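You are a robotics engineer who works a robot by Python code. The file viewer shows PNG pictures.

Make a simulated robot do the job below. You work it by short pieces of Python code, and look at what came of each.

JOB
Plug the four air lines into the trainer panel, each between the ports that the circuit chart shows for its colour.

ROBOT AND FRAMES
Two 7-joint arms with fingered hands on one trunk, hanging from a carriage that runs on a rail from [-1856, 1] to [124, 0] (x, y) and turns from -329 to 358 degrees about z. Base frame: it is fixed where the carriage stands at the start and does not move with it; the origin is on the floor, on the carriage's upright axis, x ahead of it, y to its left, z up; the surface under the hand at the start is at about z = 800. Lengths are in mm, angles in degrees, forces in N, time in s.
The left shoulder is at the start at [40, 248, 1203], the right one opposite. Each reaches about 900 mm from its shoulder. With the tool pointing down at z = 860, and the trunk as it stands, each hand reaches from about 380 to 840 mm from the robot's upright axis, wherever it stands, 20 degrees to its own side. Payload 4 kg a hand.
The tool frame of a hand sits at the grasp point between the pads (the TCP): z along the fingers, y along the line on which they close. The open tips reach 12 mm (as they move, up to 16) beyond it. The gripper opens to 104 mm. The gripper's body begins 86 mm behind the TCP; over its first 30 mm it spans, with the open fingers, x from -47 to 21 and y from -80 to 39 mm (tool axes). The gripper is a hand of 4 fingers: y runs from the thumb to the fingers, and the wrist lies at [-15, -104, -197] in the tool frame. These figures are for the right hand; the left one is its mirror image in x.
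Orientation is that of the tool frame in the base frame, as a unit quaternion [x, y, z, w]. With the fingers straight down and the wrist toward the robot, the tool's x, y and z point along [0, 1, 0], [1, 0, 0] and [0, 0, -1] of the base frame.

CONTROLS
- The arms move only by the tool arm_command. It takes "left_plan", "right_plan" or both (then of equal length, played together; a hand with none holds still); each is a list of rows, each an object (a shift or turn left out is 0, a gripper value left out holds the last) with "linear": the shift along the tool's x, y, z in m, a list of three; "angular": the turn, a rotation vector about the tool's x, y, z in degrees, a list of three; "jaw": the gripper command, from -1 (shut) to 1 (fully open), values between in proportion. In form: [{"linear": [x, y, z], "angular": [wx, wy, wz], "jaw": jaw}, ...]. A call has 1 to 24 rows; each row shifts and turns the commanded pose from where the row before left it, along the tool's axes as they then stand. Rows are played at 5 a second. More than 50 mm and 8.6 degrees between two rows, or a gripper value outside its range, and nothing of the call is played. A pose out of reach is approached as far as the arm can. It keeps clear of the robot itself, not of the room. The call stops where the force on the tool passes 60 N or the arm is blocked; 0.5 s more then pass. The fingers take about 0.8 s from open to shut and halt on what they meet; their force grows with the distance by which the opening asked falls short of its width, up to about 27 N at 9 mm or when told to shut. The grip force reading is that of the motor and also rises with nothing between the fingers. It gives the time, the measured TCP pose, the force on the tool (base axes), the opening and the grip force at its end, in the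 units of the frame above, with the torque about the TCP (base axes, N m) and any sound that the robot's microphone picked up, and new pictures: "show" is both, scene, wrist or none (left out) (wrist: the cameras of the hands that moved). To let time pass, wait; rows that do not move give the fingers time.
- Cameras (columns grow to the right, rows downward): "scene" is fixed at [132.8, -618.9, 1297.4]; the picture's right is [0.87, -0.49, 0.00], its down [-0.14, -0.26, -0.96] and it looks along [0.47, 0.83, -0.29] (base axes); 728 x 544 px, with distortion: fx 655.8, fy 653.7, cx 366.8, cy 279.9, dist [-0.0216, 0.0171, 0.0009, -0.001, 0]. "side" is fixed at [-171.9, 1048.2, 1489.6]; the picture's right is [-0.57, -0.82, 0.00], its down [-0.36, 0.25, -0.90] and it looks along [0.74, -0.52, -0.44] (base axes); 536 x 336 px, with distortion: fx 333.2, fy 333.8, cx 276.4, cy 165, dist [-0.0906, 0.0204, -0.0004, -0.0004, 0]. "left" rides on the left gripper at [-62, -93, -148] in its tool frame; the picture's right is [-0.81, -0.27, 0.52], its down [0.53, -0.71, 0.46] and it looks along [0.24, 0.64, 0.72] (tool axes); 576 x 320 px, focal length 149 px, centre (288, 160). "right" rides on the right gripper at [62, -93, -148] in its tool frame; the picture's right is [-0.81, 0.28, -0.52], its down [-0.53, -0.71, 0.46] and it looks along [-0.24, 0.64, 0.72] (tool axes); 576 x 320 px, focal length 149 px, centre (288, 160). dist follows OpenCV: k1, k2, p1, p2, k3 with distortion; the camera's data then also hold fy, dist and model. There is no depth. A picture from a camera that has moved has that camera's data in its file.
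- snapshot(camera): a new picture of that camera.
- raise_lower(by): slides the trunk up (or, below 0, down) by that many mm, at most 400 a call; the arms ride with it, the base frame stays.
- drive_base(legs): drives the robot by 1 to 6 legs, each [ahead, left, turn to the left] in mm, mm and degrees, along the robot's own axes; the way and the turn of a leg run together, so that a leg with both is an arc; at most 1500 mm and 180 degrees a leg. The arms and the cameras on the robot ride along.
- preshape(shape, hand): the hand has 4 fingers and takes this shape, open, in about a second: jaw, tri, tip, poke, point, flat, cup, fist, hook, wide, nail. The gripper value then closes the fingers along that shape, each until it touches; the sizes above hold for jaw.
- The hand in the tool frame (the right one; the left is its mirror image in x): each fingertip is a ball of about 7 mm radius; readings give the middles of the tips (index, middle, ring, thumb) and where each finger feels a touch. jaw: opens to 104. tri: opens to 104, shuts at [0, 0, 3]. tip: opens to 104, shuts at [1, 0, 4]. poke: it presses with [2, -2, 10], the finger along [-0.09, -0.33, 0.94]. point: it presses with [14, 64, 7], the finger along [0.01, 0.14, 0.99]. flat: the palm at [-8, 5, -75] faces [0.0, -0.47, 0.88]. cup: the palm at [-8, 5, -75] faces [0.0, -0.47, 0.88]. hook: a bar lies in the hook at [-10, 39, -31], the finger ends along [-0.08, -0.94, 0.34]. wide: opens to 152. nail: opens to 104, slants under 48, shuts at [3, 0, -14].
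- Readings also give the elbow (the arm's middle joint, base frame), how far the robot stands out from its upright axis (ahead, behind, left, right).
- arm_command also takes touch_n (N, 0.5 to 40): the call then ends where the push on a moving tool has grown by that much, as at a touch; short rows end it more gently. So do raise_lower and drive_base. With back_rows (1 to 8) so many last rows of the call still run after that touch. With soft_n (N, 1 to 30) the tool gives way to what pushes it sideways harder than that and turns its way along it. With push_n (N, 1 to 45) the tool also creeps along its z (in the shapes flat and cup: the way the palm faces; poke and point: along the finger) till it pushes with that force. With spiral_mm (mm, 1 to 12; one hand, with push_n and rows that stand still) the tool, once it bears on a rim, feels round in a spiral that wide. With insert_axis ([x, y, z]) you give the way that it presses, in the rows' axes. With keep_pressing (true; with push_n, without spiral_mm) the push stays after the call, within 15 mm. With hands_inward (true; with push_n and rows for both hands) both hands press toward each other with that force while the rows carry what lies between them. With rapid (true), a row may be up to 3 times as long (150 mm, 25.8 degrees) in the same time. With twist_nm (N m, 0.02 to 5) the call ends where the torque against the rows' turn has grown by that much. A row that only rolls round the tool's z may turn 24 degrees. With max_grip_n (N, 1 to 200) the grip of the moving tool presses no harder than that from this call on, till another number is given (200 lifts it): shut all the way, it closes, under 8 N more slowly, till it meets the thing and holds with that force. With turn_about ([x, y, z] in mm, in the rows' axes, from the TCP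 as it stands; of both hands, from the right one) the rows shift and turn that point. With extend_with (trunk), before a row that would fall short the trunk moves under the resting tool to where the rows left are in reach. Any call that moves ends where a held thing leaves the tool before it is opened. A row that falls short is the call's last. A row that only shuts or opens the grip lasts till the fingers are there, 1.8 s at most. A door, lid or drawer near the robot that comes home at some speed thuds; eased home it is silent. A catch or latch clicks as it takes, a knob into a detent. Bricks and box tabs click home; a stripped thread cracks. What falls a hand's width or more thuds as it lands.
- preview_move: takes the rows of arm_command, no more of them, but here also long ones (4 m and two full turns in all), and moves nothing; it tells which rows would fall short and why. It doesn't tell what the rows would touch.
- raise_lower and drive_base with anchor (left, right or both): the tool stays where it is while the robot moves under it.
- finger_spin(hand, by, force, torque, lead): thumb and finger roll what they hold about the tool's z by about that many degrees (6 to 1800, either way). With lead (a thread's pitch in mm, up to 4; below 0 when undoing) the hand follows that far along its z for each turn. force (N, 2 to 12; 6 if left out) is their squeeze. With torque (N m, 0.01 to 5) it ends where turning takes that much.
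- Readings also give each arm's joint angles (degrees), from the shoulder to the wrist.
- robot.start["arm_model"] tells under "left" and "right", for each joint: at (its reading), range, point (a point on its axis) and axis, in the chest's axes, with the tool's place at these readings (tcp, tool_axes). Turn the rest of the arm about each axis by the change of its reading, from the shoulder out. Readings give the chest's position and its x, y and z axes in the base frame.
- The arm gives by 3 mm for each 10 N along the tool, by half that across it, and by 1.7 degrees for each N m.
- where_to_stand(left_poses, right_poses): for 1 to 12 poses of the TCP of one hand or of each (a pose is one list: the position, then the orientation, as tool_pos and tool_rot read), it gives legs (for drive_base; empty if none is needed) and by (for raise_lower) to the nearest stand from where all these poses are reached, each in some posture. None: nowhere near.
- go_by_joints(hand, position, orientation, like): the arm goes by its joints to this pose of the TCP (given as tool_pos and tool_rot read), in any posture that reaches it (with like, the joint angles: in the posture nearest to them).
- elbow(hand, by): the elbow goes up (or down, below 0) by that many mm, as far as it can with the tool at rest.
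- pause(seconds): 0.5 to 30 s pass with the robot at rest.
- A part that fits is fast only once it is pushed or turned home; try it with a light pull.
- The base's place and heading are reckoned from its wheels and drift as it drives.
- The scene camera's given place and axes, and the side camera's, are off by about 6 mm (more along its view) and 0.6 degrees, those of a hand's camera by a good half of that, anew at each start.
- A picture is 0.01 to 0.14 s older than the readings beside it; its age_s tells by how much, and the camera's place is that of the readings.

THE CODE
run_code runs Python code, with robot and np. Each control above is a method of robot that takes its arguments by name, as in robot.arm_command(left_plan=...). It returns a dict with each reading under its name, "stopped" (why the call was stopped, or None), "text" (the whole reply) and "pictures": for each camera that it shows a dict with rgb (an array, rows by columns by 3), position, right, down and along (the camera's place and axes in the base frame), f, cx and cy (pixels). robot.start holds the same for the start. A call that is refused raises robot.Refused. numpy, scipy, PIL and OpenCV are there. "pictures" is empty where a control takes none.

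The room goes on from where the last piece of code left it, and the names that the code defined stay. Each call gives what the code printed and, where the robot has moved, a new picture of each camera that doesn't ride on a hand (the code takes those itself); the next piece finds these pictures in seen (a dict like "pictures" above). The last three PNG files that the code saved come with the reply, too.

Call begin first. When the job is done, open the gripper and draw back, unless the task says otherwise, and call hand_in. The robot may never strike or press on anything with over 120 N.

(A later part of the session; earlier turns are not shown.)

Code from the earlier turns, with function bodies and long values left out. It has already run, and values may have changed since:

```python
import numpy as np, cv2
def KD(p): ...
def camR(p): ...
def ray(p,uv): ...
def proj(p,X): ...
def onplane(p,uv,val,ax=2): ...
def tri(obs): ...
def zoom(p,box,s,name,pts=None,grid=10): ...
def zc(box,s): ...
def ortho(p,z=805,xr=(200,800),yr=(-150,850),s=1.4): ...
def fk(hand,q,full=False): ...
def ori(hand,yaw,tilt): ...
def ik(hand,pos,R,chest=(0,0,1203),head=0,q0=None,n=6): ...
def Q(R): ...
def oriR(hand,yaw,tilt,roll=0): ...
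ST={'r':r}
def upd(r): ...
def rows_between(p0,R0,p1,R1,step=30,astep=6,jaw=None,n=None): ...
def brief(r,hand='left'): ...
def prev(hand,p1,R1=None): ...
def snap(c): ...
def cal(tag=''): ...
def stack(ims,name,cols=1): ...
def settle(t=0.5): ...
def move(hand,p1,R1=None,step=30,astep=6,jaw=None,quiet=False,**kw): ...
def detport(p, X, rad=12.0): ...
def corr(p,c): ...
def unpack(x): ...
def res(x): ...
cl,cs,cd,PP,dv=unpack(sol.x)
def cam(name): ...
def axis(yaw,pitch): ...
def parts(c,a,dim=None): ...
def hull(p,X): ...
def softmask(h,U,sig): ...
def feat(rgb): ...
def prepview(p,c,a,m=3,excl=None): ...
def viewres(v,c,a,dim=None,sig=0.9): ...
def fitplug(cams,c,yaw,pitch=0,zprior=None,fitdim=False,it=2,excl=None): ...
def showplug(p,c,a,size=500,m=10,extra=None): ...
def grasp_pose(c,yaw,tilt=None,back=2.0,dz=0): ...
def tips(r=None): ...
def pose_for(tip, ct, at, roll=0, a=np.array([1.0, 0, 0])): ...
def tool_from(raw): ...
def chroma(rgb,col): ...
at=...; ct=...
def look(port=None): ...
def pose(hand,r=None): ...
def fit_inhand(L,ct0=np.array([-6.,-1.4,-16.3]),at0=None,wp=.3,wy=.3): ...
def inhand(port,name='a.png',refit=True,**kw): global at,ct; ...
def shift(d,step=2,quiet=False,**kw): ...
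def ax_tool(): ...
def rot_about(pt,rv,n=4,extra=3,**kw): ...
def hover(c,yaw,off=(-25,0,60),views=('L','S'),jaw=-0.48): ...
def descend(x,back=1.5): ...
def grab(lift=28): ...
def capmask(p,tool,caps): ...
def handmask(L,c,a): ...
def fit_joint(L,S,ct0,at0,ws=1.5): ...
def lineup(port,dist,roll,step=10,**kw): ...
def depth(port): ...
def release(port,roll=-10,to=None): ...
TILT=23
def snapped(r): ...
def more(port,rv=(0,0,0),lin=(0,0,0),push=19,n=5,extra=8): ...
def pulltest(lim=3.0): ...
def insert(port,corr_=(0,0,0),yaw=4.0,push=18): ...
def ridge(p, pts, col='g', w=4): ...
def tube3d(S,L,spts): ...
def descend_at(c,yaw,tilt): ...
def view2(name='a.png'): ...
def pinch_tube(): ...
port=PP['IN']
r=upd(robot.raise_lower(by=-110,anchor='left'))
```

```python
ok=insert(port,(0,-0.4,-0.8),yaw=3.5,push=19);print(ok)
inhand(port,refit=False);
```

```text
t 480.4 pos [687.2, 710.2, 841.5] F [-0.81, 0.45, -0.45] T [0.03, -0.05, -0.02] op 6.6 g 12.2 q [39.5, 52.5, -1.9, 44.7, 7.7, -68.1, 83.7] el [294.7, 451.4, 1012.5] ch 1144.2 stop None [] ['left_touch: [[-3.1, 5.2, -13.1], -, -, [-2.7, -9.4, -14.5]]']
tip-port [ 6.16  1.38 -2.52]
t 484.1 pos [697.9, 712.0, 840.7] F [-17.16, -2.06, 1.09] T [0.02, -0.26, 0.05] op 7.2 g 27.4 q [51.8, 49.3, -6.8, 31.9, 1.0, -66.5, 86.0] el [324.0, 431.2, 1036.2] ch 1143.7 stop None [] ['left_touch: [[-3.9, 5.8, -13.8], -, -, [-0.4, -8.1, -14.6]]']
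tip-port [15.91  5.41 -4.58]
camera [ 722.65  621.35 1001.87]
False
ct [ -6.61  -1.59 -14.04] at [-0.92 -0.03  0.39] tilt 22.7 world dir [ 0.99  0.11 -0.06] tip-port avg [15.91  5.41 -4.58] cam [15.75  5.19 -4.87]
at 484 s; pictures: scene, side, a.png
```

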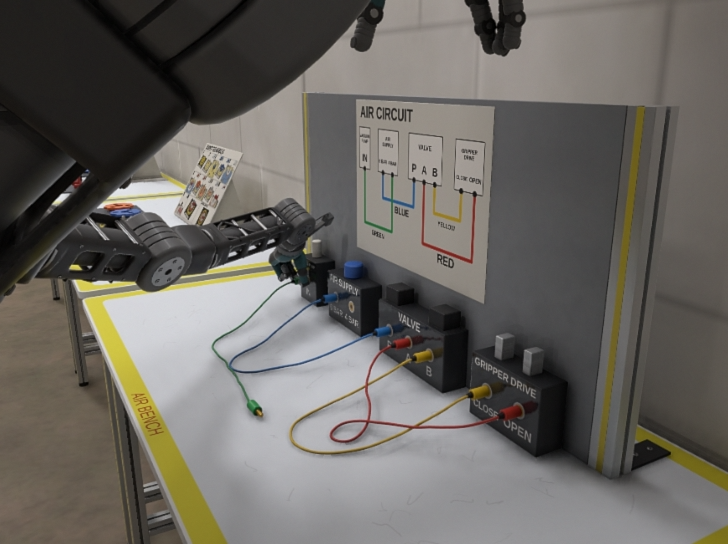

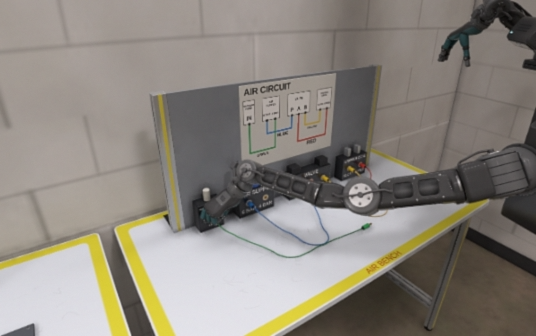

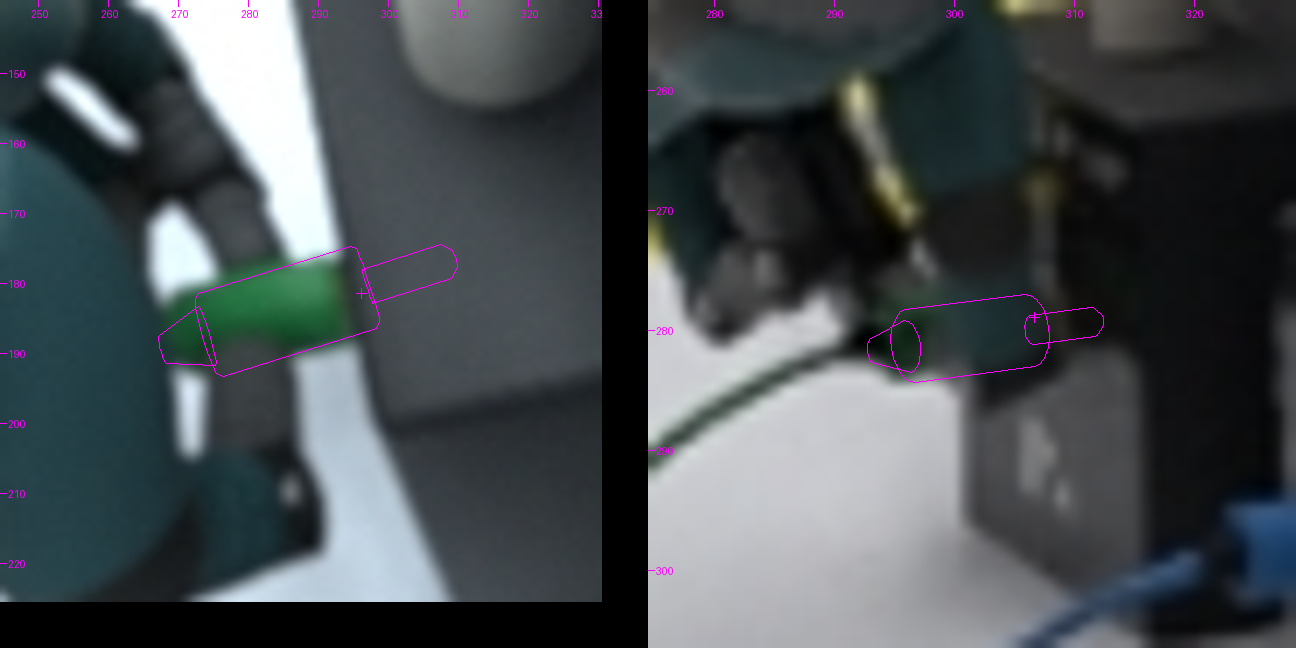

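```python
ok=more(port,(0,0.5,0),(0,-1.0,1.0),push=20);print(ok)
if ok and pulltest(): release(port,0)
else: inhand(port,refit=False)
```

```text
t 487.1 pos [702.1, 710.7, 841.8] F [-17.99, -0.6, -0.45] T [0.04, -0.28, 0.06] op 6.9 g 27.0 q [62.9, 46.9, -10.9, 18.4, -3.3, -62.8, 84.3] el [347.3, 416.5, 1064.9] ch 1143.7 stop None ['heard: snap'] ['left_touch: [[-3.5, 6.8, -14.4], -, -, [1.0, -8.0, -16.1]]']
tip-port [21.34  4.37 -4.75]
camera [ 735.52  621.67 1002.67]
True
0 [701.5, 711.1, 841.2] [-11.71, 2.27, -1.59] []
1 [701.1, 711.6, 841.3] [-7.87, 2.52, -1.65] []
2 [699.9, 711.7, 842.0] [-3.2, 3.26, -1.93] []
3 [699.7, 711.7, 842.1] [1.03, 3.76, -2.37] []
4 [699.6, 711.7, 842.0] [2.26, 3.49, -1.81] []
5 [699.8, 711.7, 842.3] [3.9, 3.01, -2.14] []
t 495.6 pos [699.0, 708.1, 842.2] F [0.78, 0.79, -0.22] T [0.02, 0.01, -0.04] op 27.7 g 0.0 q [54.6, 48.6, -8.0, 28.8, -0.1, -67.2, 84.2] el [334.4, 427.1, 1042.4] ch 1144.0 stop None [] []
seat [698.74 708.77 857.83   1.41   0.73] [ 0.35  0.56 -0.87] 2.2091947611248974
at 499 s; pictures: scene, side, a.png
```

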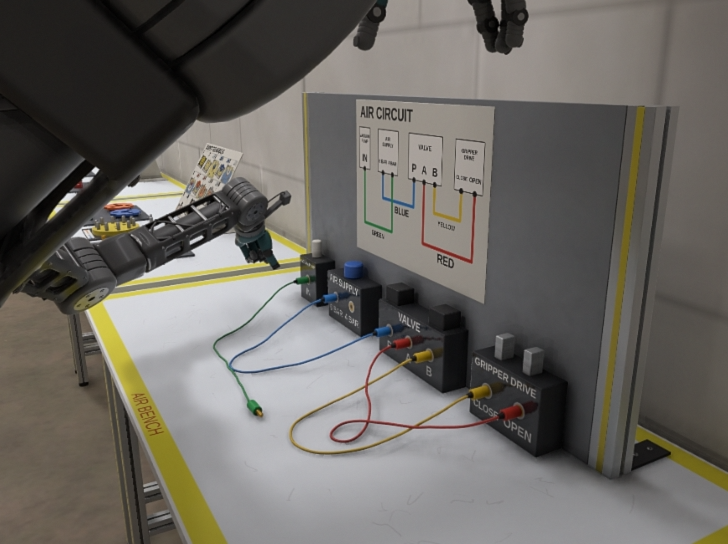

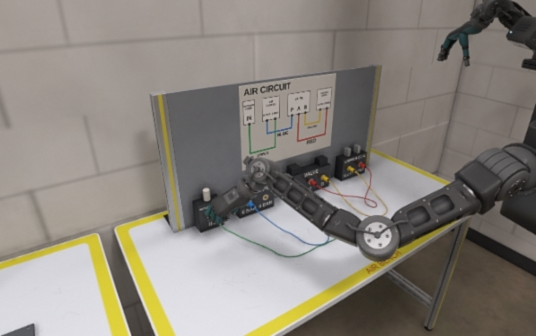

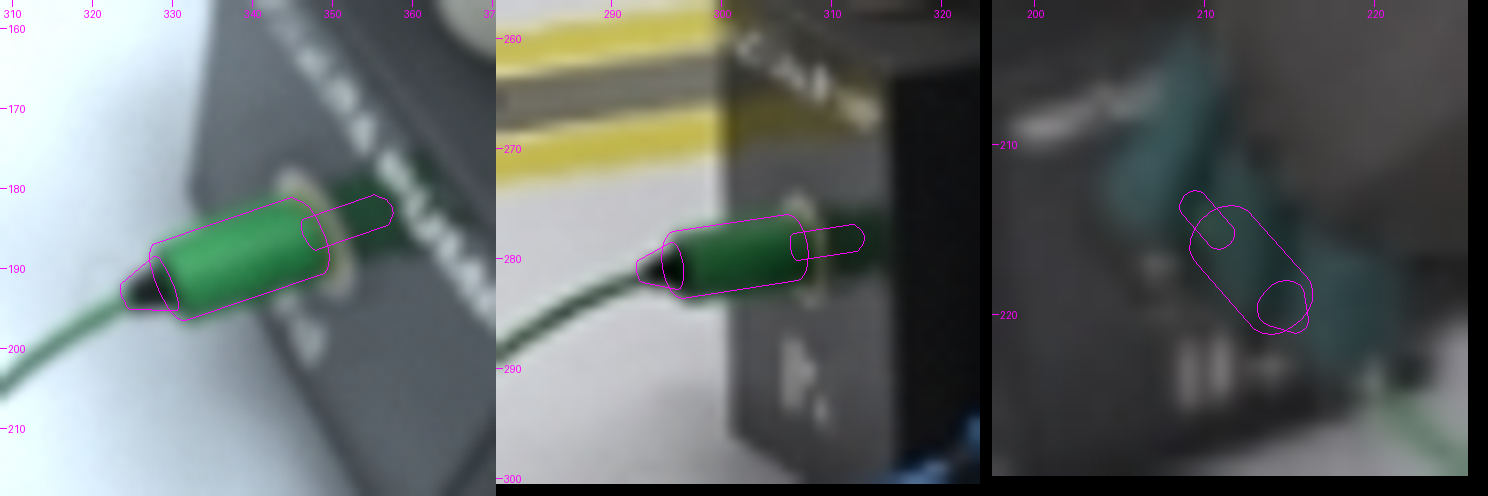

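```python
r=upd(robot.raise_lower(by=170));settle();brief(r)
move('left',(500,480,960),ori('left',-40,TILT))
S=cam('scene');D=cam('side');L=look()
c0=onplane(S,(254,407),810);x,c=fitplug([S,D],c0,-95,zprior=810,it=3);print(x)
stack([showplug(q,x[:3],axis(x[3],0),500,15) for q in (L,S,D)],'a.png',cols=3)
p,R=grasp_pose(x[:3],x[3])
for dz in [60,0]: print(ik('left',p+[0,0,dz],R,(0,0,1314),-12.1,q0=ST['r']['left_joint angles'],n=1)[0][1:])
prev('left',p+[0,25,60],R)
```

```text
t 501.6 pos [628.9, 714.5, 1063.8] F [0.3, -0.4, -0.2] T [0.03, -0.04, -0.03] op 27.4 g 0.2 q [12.3, 59.6, 17.4, 70.3, 18.5, -75.9, 83.1] el [213.3, 499.0, 1166.9] ch 1313.2 stop None [] []
t 505.1 pos [499.4, 480.0, 962.6] F [0.03, 0.66, -0.35] T [0.02, 0.01, 0.02] op 27.4 g 0.0 q [-33.4, 34.3, 37.2, 119.5, 27.3, -63.7, 63.2] el [17.5, 455.6, 1085.9] ch 1314.2 stop None [] []
   err [-0.25 -0.94  1.82] ang 0.2
[424.19 269.81 809.29 -88.8   -0.18]
(np.float64(0.006622980711566266), array([-36.,  21.,  20., 122.,  44., -51.,  11.]), array([ -32.,  388., 1054.]))
(np.float64(0.0028507992306595563), array([-34.,  20.,  15., 112.,  45., -43.,   6.]), array([ -25.,  383., 1048.]))
every row is in reach
left fingertips at the last pose, as now bent (base frame): [[445.0, 298.0, 869.0], [419.0, 320.0, 895.0], [416.0, 338.0, 896.0], [403.0, 297.0, 870.0]]
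at 505 s; pictures: scene, side, a.png
```

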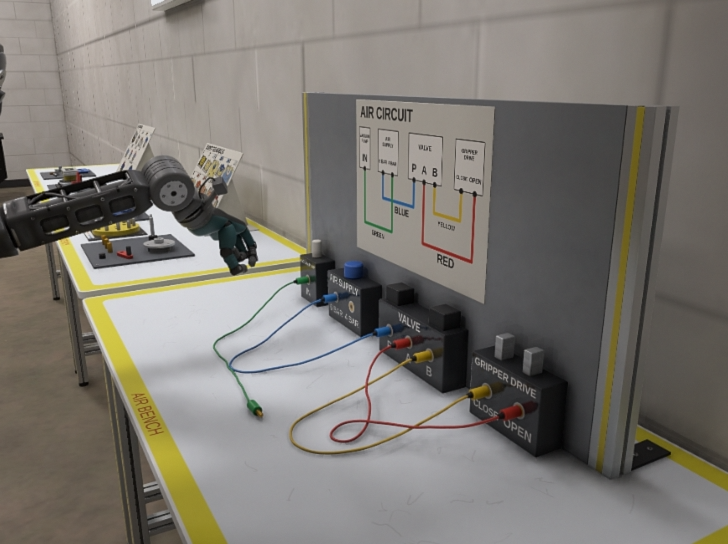

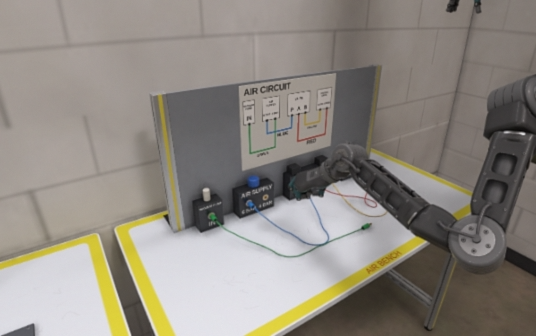

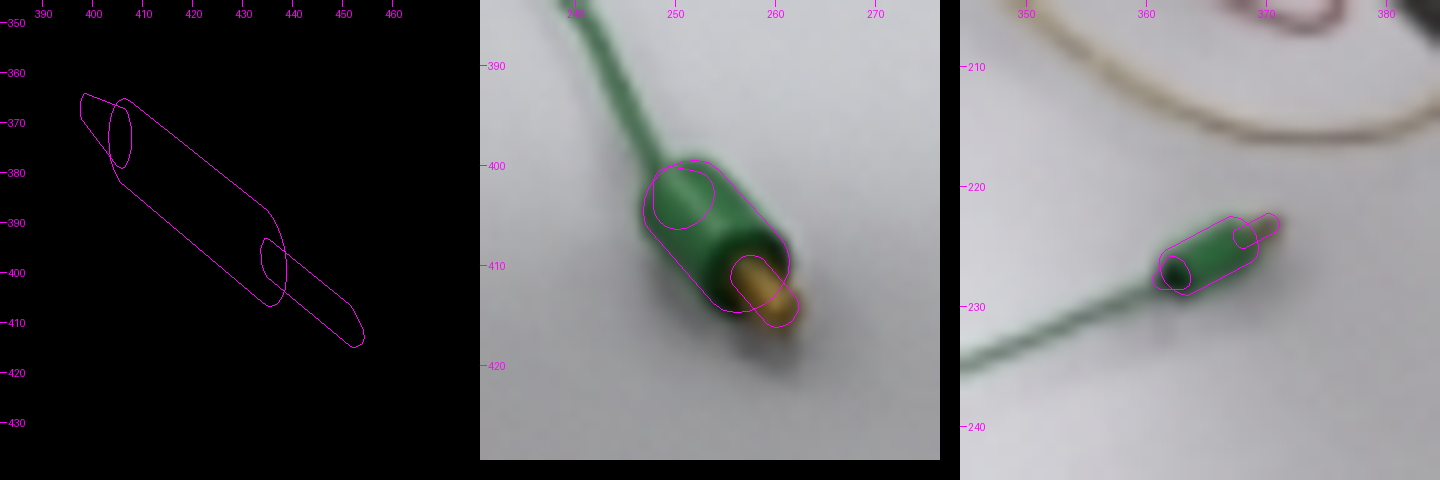

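```python
x=hover(x[:3],x[3])
r=descend(x)
port=PP['4']
if tips()[[0,3],2].max()<812:
    r=grab()
    if r['left_opening']>4 and not r['stopped']:
        inhand(port,name='b.png')
        for p,yw in [((440,290,900),-75),((480,360,960),-50),((550,450,930),-25)]:
            r=move('left',p,ori('left',yw,TILT+4),step=12,astep=3,quiet=True)
            if r['stopped']:break
        brief(r)
```

```text
t 507.9 pos [423.1, 294.2, 856.0] F [0.07, -0.18, 0.23] T [0.04, -0.05, 0.01] op 27.4 g 0.1 q [-46.3, 43.4, 16.6, 120.1, 48.6, -34.2, 27.4] el [-2.5, 491.2, 1131.3] ch 1314.0 stop None [] []
   err [-1.29  0.55  0.55] ang 0.32
plug [424.75 271.13 808.84 -88.47  -0.71] 1.288228922696255
xy err [-0.9  0.1  0. ]
t 512.6 pos [425.7, 271.0, 794.7] F [0.0, 0.6, 1.1] T [0.01, 0.0, 0.0] op 27.4 g 0.1 q [-38.2, 38.0, 6.3, 112.0, 40.8, -30.8, 26.8] el [3.7, 458.5, 1092.5] ch 1314.0 stop stopped in row 6 (left hand): the force on the tool changed by as much as was asked; the commanded pose now lies on the row's line, as far along as the tool got ["stopped in row 6 (left hand): the force on the tool changed by as much as was asked; the commanded pose now lies on the row's line, as far along as the tool got"] ['left_touch: [-, -, -, [1.8, -23.9, -6.3]]']
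tips [446.96 275.52 808.06 404.36 274.71 809.02]
t 515.3 pos [424.7, 271.0, 792.9] F [-1.26, 0.09, 4.37] T [0.02, -0.07, -0.01] op 9.8 g 5.1 q [-38.1, 38.0, 6.1, 111.8, 40.8, -30.4, 26.6] el [5.6, 458.5, 1098.9] ch 1314.0 stop None [] ['left_touch: [[-2.0, 9.5, -11.7], -, -, [-2.3, -8.6, -13.6]]']
t 520.1 pos [425.1, 268.5, 827.2] F [0.31, -0.22, 0.18] T [-0.03, -0.01, 0.02] op 7.4 g 27.1 q [-40.8, 38.8, 10.2, 117.5, 40.9, -34.6, 28.9] el [-4.0, 466.6, 1104.3] ch 1314.0 stop None [] ['left_touch: [[-3.9, 6.5, -13.2], -, -, [-3.5, -8.2, -13.1]]']
[[-4.6, 9.7, -13.8], [7.8, -2.7, -58.9], [24.2, -4.0, -66.5], [-3.0, -13.7, -14.9]]
ct [ -5.42  -1.63 -15.2 ] at [-0.92 -0.07  0.4 ] tilt 23.3 world dir [-0.04 -1.   -0.01] tip-port avg [-289.56 -253.42  -15.44] cam [-289.2  -253.52  -15.61]
t 528.2 pos [549.7, 450.9, 930.3] F [0.28, -0.22, -0.16] T [-0.02, 0.03, 0.01] op 7.3 g 27.4 q [-15.8, 23.3, 26.0, 114.0, 4.5, -69.2, 74.4] el [66.3, 381.0, 1024.1] ch 1313.5 stop None [] ['left_touch: [[-3.4, 6.4, -14.6], -, -, [-4.9, -9.3, -12.9]]']
at 528 s; pictures: scene, side, a.png, b.png
```

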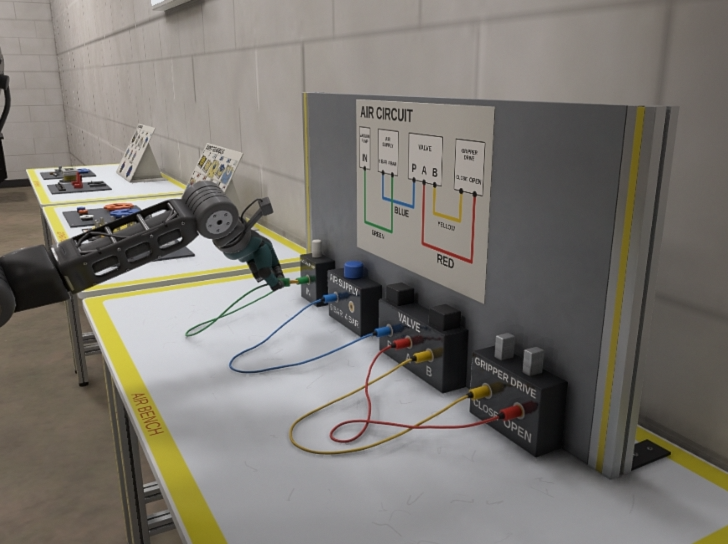

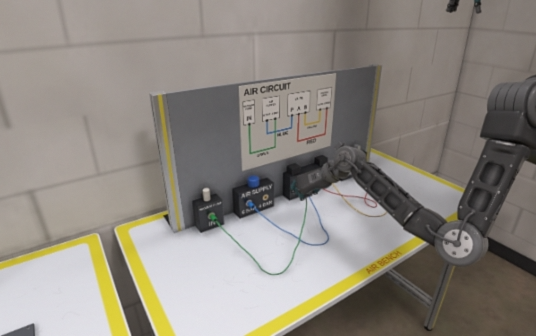

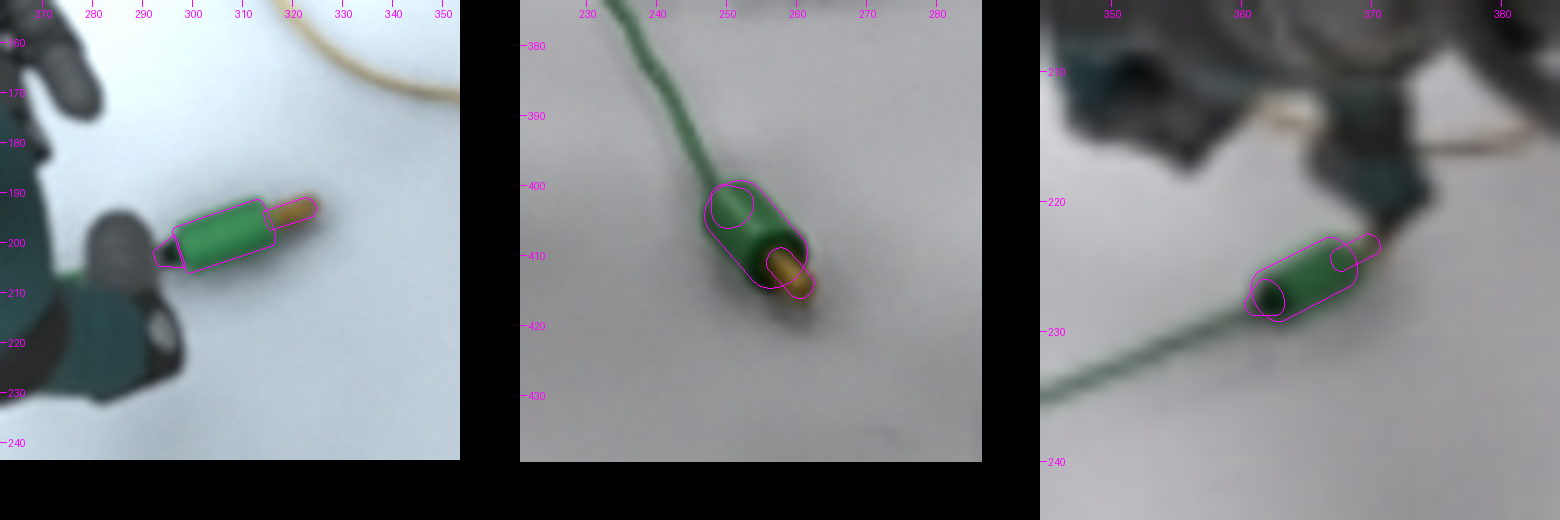

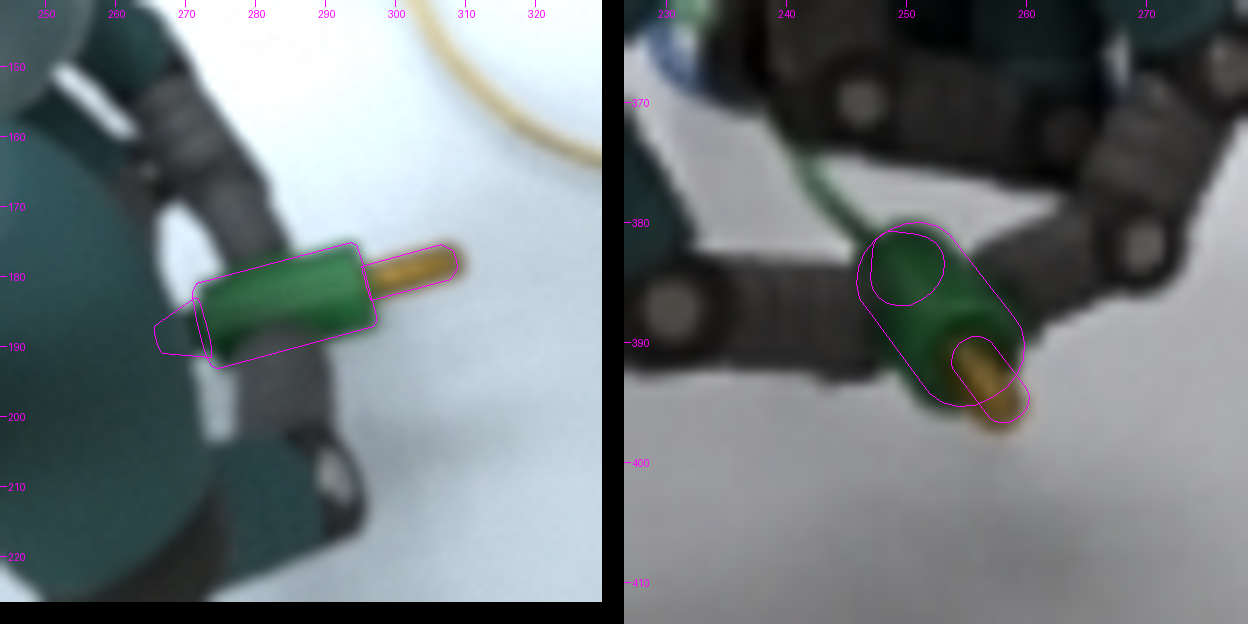

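```python
r=move('left',(590,485,940),ori('left',-8,TILT+2),step=12,astep=3,quiet=True)
r=upd(robot.raise_lower(by=-55));settle()
r=move('left',(645,495,868),ori('left',3,TILT),step=10,astep=3)
inhand(port,name='c.png')
BIAS=np.array([0,1.4,-1.2])
lineup(port,22,0,step=8,name='b.png');lineup(port,6,0,step=6)
brief(ST['r']);print('camera',look()['position'])
```

```text
t 534.4 pos [644.0, 495.4, 869.9] F [0.09, -0.13, -0.5] T [-0.01, 0.02, 0.01] op 5.9 g 26.9 q [13.2, 22.8, 16.4, 86.2, -18.6, -82.3, 93.2] el [212.1, 346.3, 978.8] ch 1260.3 stop None [] ['left_touch: [[-3.8, 5.8, -13.3], -, -, [-5.1, -8.4, -13.9]]']
   err [-0.61  0.02  2.1 ] ang 0.41
ct [ -5.86  -0.78 -14.99] at [-0.92 -0.02  0.39] tilt 22.9 world dir [1.   0.03 0.01] tip-port avg [-39.7    1.    28.04] cam [-39.33   0.65  28.26]
ct [ -5.81  -0.71 -15.08] at [-0.92 -0.03  0.39] tilt 22.8 world dir [ 1.    0.03 -0.04] tip-port avg [-21.7    0.29  -2.81] cam [-20.97   0.2   -3.  ]
ct [ -4.97  -1.49 -15.46] at [-0.91 -0.13  0.39] tilt 23.3 world dir [ 1.   -0.06 -0.05] tip-port avg [-7.1  -1.49 -1.9 ] cam [-6.73 -1.16 -1.49]
t 537.9 pos [676.8, 495.4, 841.3] F [-0.28, -0.33, -0.31] T [0.05, -0.03, 0.01] op 6.5 g 27.0 q [21.6, 23.0, 13.1, 71.9, -21.2, -79.0, 94.8] el [254.6, 336.9, 998.2] ch 1260.3 stop None [] ['left_touch: [[-4.2, 5.9, -14.5], -, -, [-2.3, -8.2, -13.5]]']
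camera [ 692.77  403.57 1003.73]
at 538 s; pictures: scene, side, c.png, b.png, a.png
```

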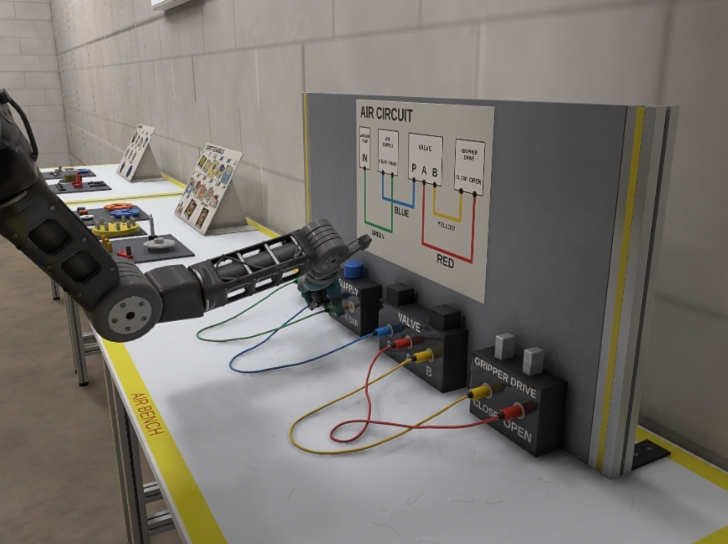

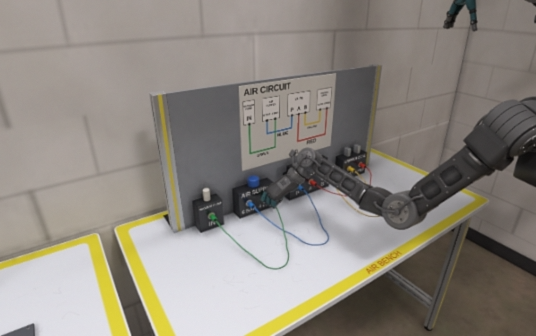

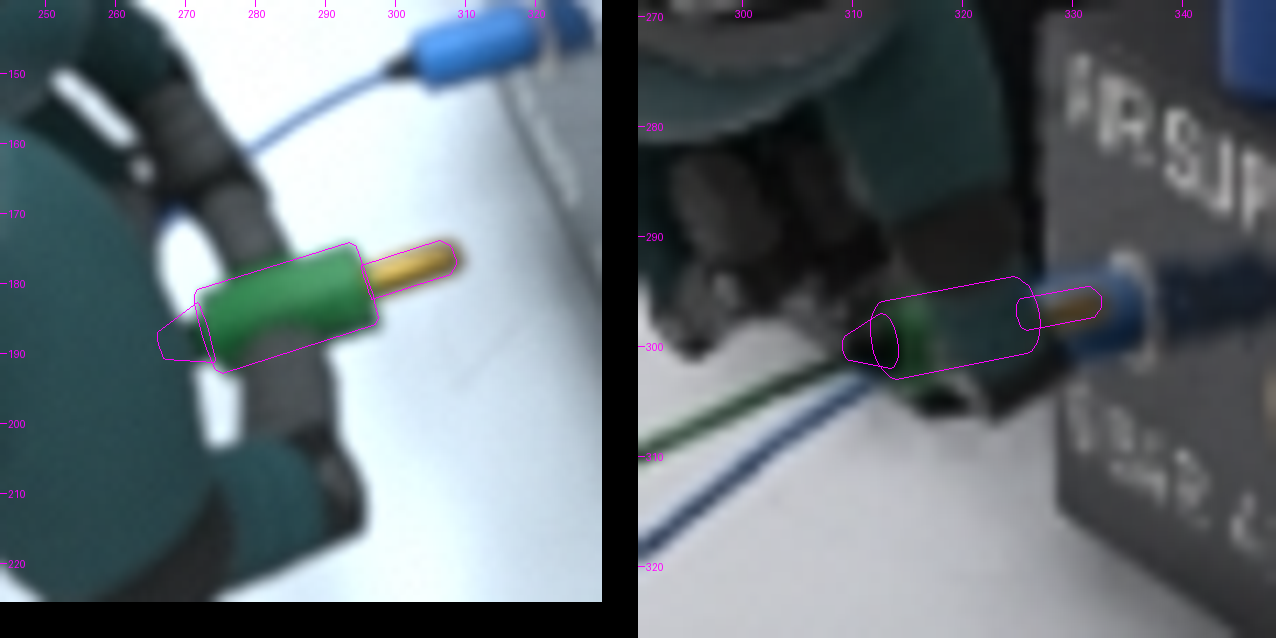

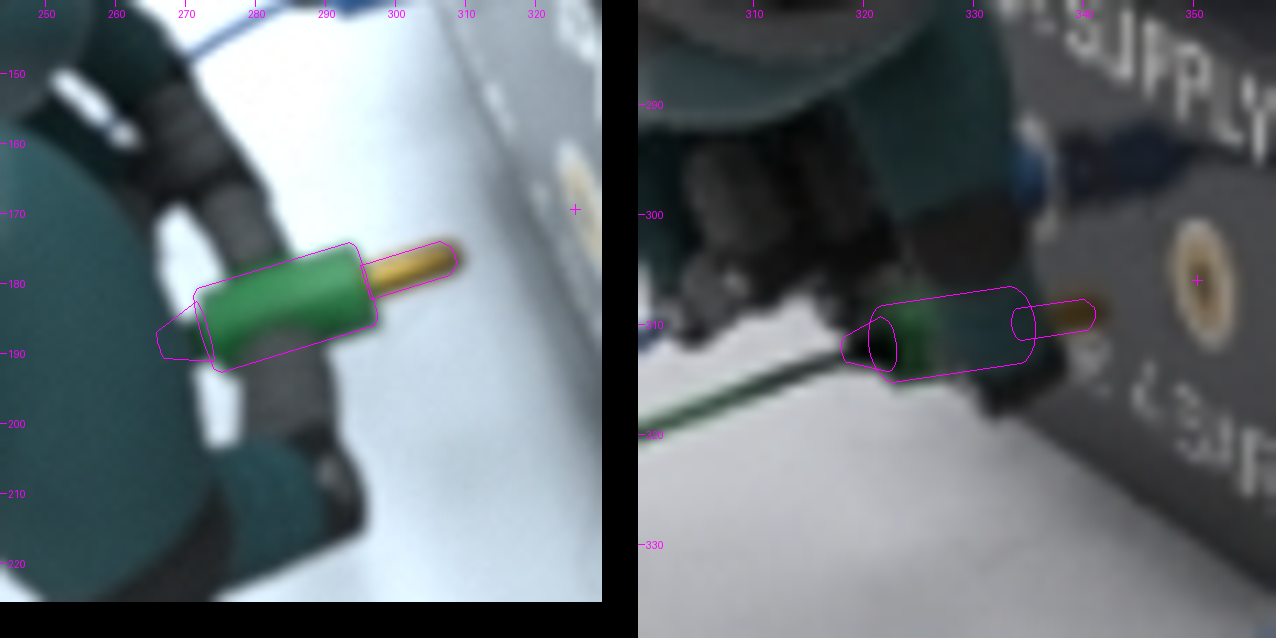

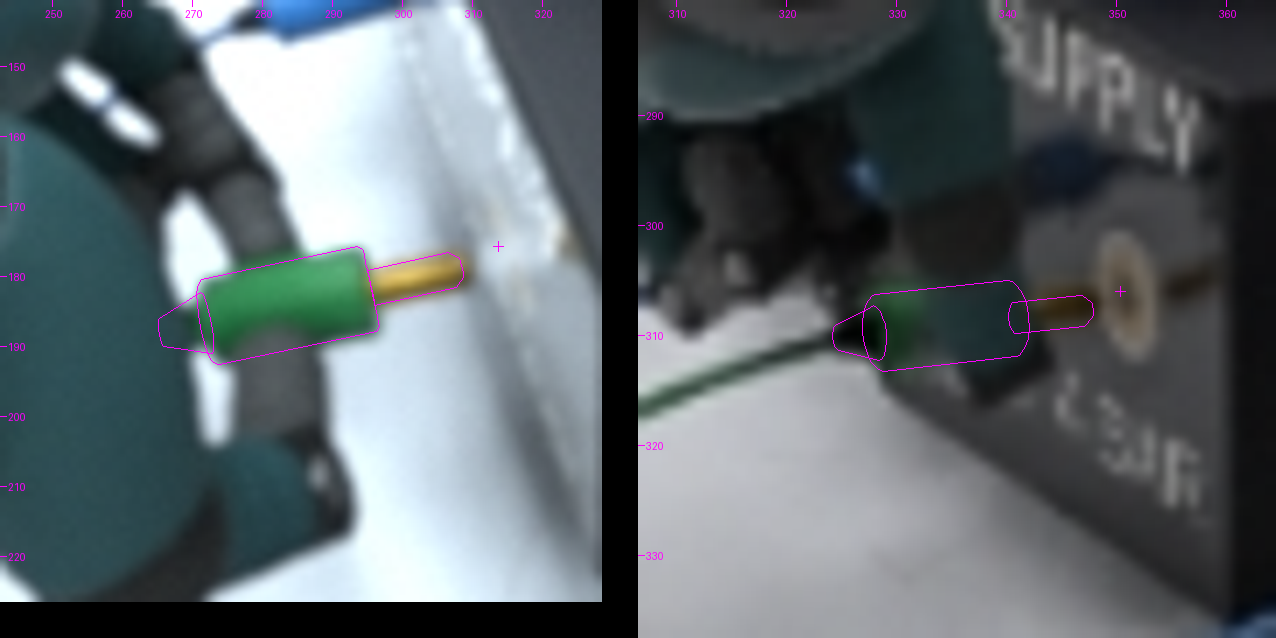

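```python
AIM=axis(1.0,-2.5)
lineup(port,7,0,step=4,name='b.png');lineup(port,6,0,step=4)
brief(ST['r']);print('camera',look()['position'])
```

```text
ct [ -4.77  -1.68 -15.45] at [-0.91 -0.15  0.39] tilt 23.5 world dir [ 1.   -0.01 -0.05] tip-port avg [-7.39  0.35 -1.5 ] cam [-7.18  0.86 -0.97]
ct [ -5.19  -1.35 -15.3 ] at [-0.92 -0.06  0.4 ] tilt 23.3 world dir [ 0.99  0.11 -0.04] tip-port avg [-5.72  4.69 -0.2 ] cam [-5.52  4.43 -0.15]
t 540.2 pos [678.3, 497.4, 843.0] F [0.18, 0.23, -0.35] T [-0.03, 0.02, 0.03] op 6.4 g 27.0 q [23.8, 21.9, 12.9, 69.5, -24.6, -81.1, 99.8] el [260.7, 325.6, 998.5] ch 1260.3 stop None [] ['left_touch: [[-2.7, 5.8, -13.8], -, -, [-3.5, -9.3, -14.5]]']
camera [ 700.26  405.78 1004.76]
at 540 s; pictures: scene, side, b.png, a.png
```

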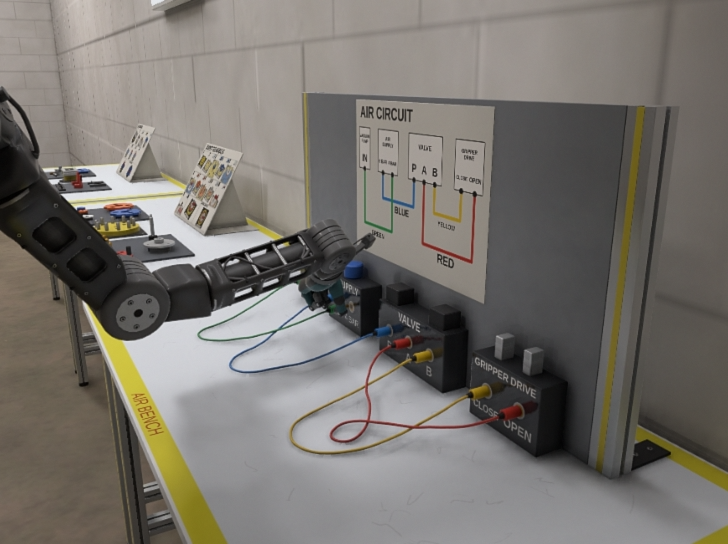

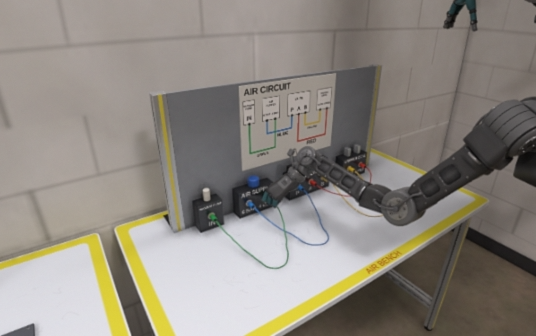

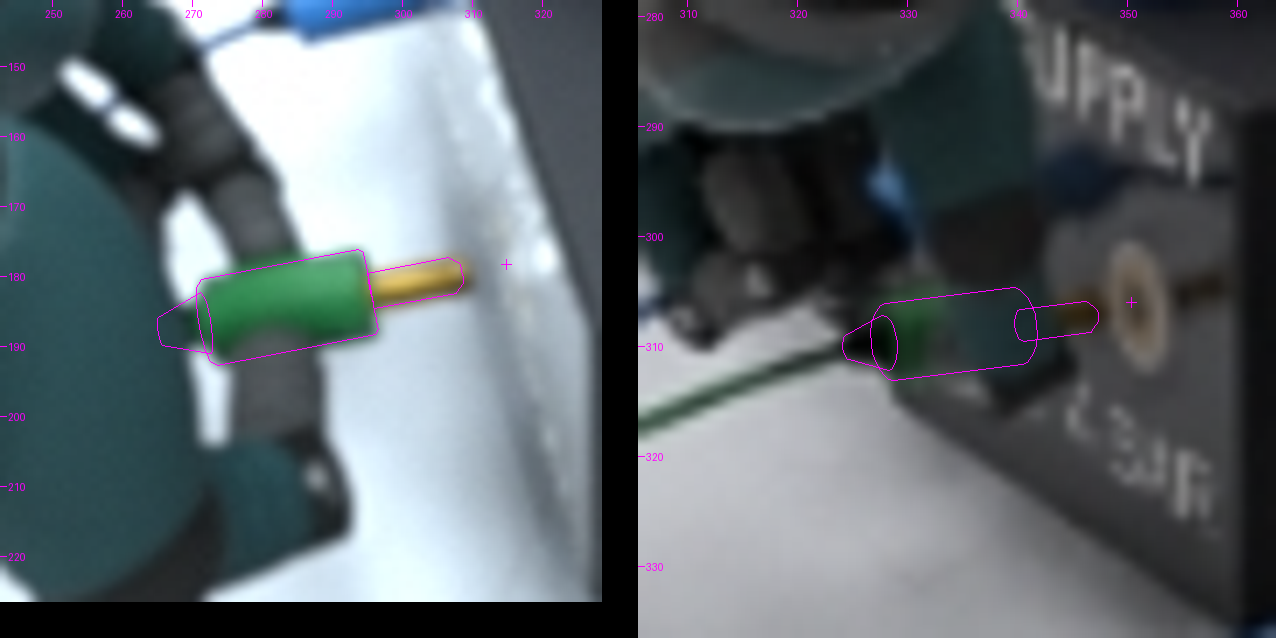

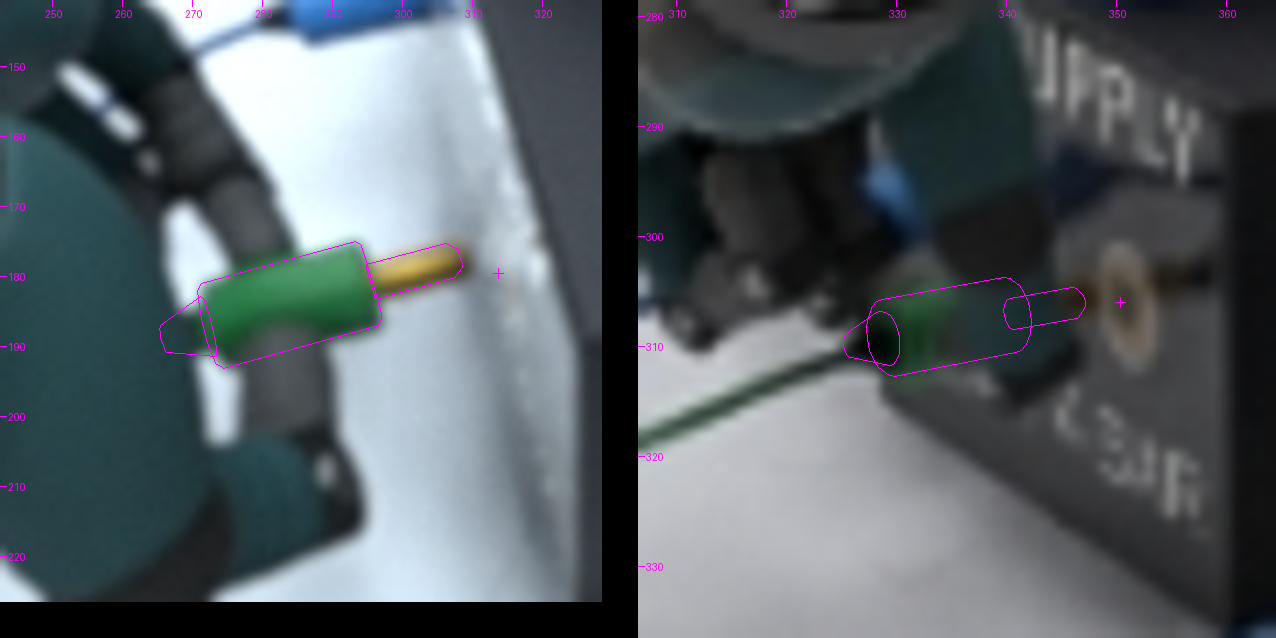

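```python
AIM=axis(3.0,-2.5)
def lineup_slow(port,dist,name):
    p,R=pose_for(port+BIAS-[dist,0,0],ct,at,roll=0,a=AIM)
    move('left',p,R,step=1,astep=.5,quiet=True);return inhand(port,name=name)
lineup_slow(port,5,'b.png');lineup_slow(port,3,'a.png');brief(ST['r'])
```

```text
ct [ -5.34  -1.21 -15.26] at [-0.92 -0.05  0.39] tilt 23.1 world dir [ 1.    0.06 -0.04] tip-port avg [-4.9   1.23 -1.28] cam [-4.23  1.16 -1.52]
ct [ -5.28  -1.1  -15.33] at [-0.92 -0.05  0.39] tilt 23.2 world dir [ 1.    0.05 -0.04] tip-port avg [-3.07  0.55 -0.59] cam [-3.57 -0.01 -0.73]
t 543.7 pos [681.4, 494.9, 843.0] F [0.28, 0.0, -0.25] T [0.04, -0.04, 0.0] op 6.4 g 26.8 q [22.9, 23.4, 11.7, 70.5, -21.6, -80.2, 97.2] el [257.3, 334.6, 998.9] ch 1258.8 stop None [] ['left_touch: [[-3.0, 6.4, -15.2], -, -, [-3.1, -9.3, -14.2]]']
at 544 s; pictures: scene, side, b.png, a.png
```

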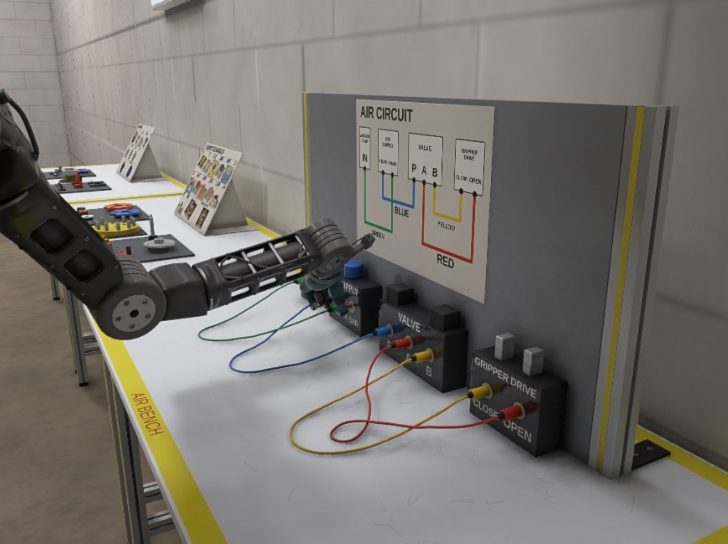

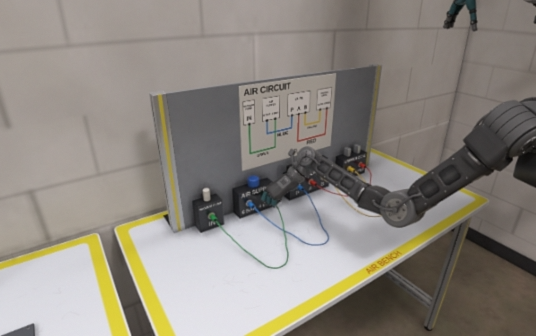

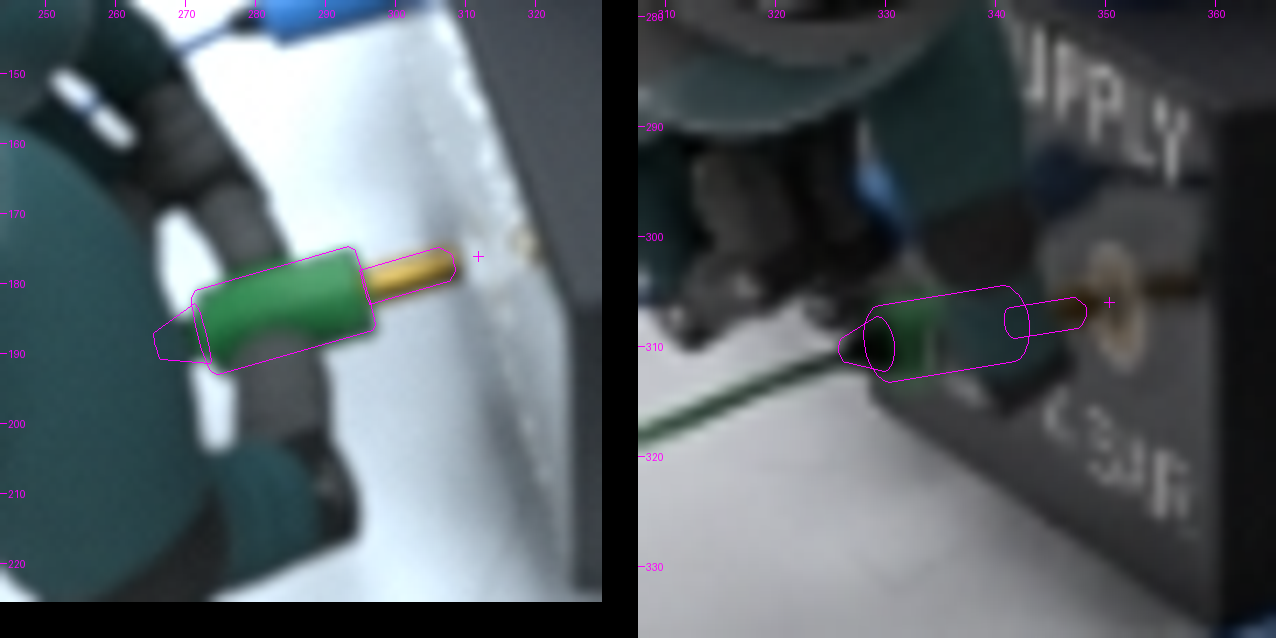

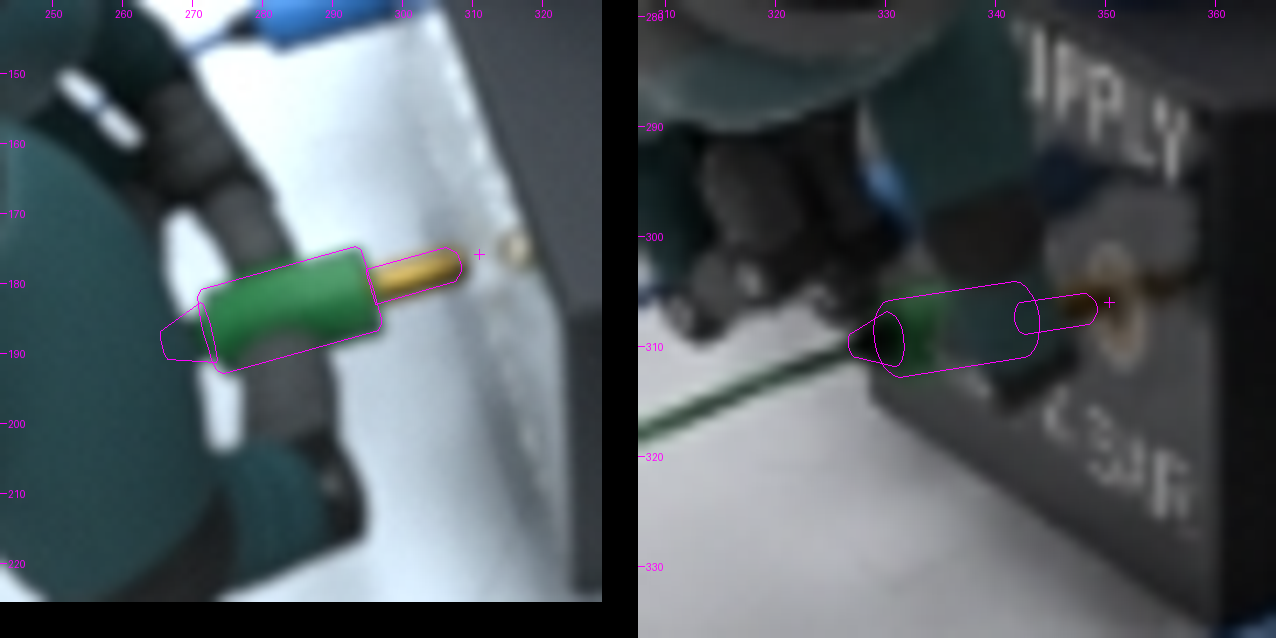

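```python
ok=insert(port,(0,0.5,-0.4),yaw=3.0,push=19);print(ok)
inhand(port,refit=False);
```

```text
t 547.3 pos [690.3, 497.1, 842.1] F [-1.1, 0.2, -0.7] T [-0.02, 0.0, -0.03] op 6.4 g 27.5 q [24.9, 23.5, 11.2, 67.7, -22.0, -79.2, 97.4] el [266.6, 333.8, 1003.5] ch 1258.8 stop None [] ['left_touch: [[-2.2, 5.4, -13.7], -, -, [-3.1, -9.5, -13.6]]']
tip-port [ 5.51  2.38 -1.95]
t 551.0 pos [702.3, 496.5, 841.7] F [-14.91, -1.56, 0.81] T [0.04, -0.25, 0.0] op 6.5 g 26.8 q [30.9, 23.1, 9.9, 60.0, -24.7, -79.5, 100.4] el [293.5, 328.5, 1021.2] ch 1258.4 stop None ['heard: snap'] ['left_touch: [[-3.2, 5.7, -13.5], -, -, [-0.9, -8.4, -13.7]]']
tip-port [18.47  4.34 -2.55]
camera [ 728.01  405.48 1002.3 ]
True
ct [ -5.28  -1.1  -15.33] at [-0.92 -0.05  0.39] tilt 23.2 world dir [ 0.99  0.11 -0.06] tip-port avg [18.47  4.34 -2.55] cam [18.43  4.2  -2.86]
at 551 s; pictures: scene, side, a.png
```

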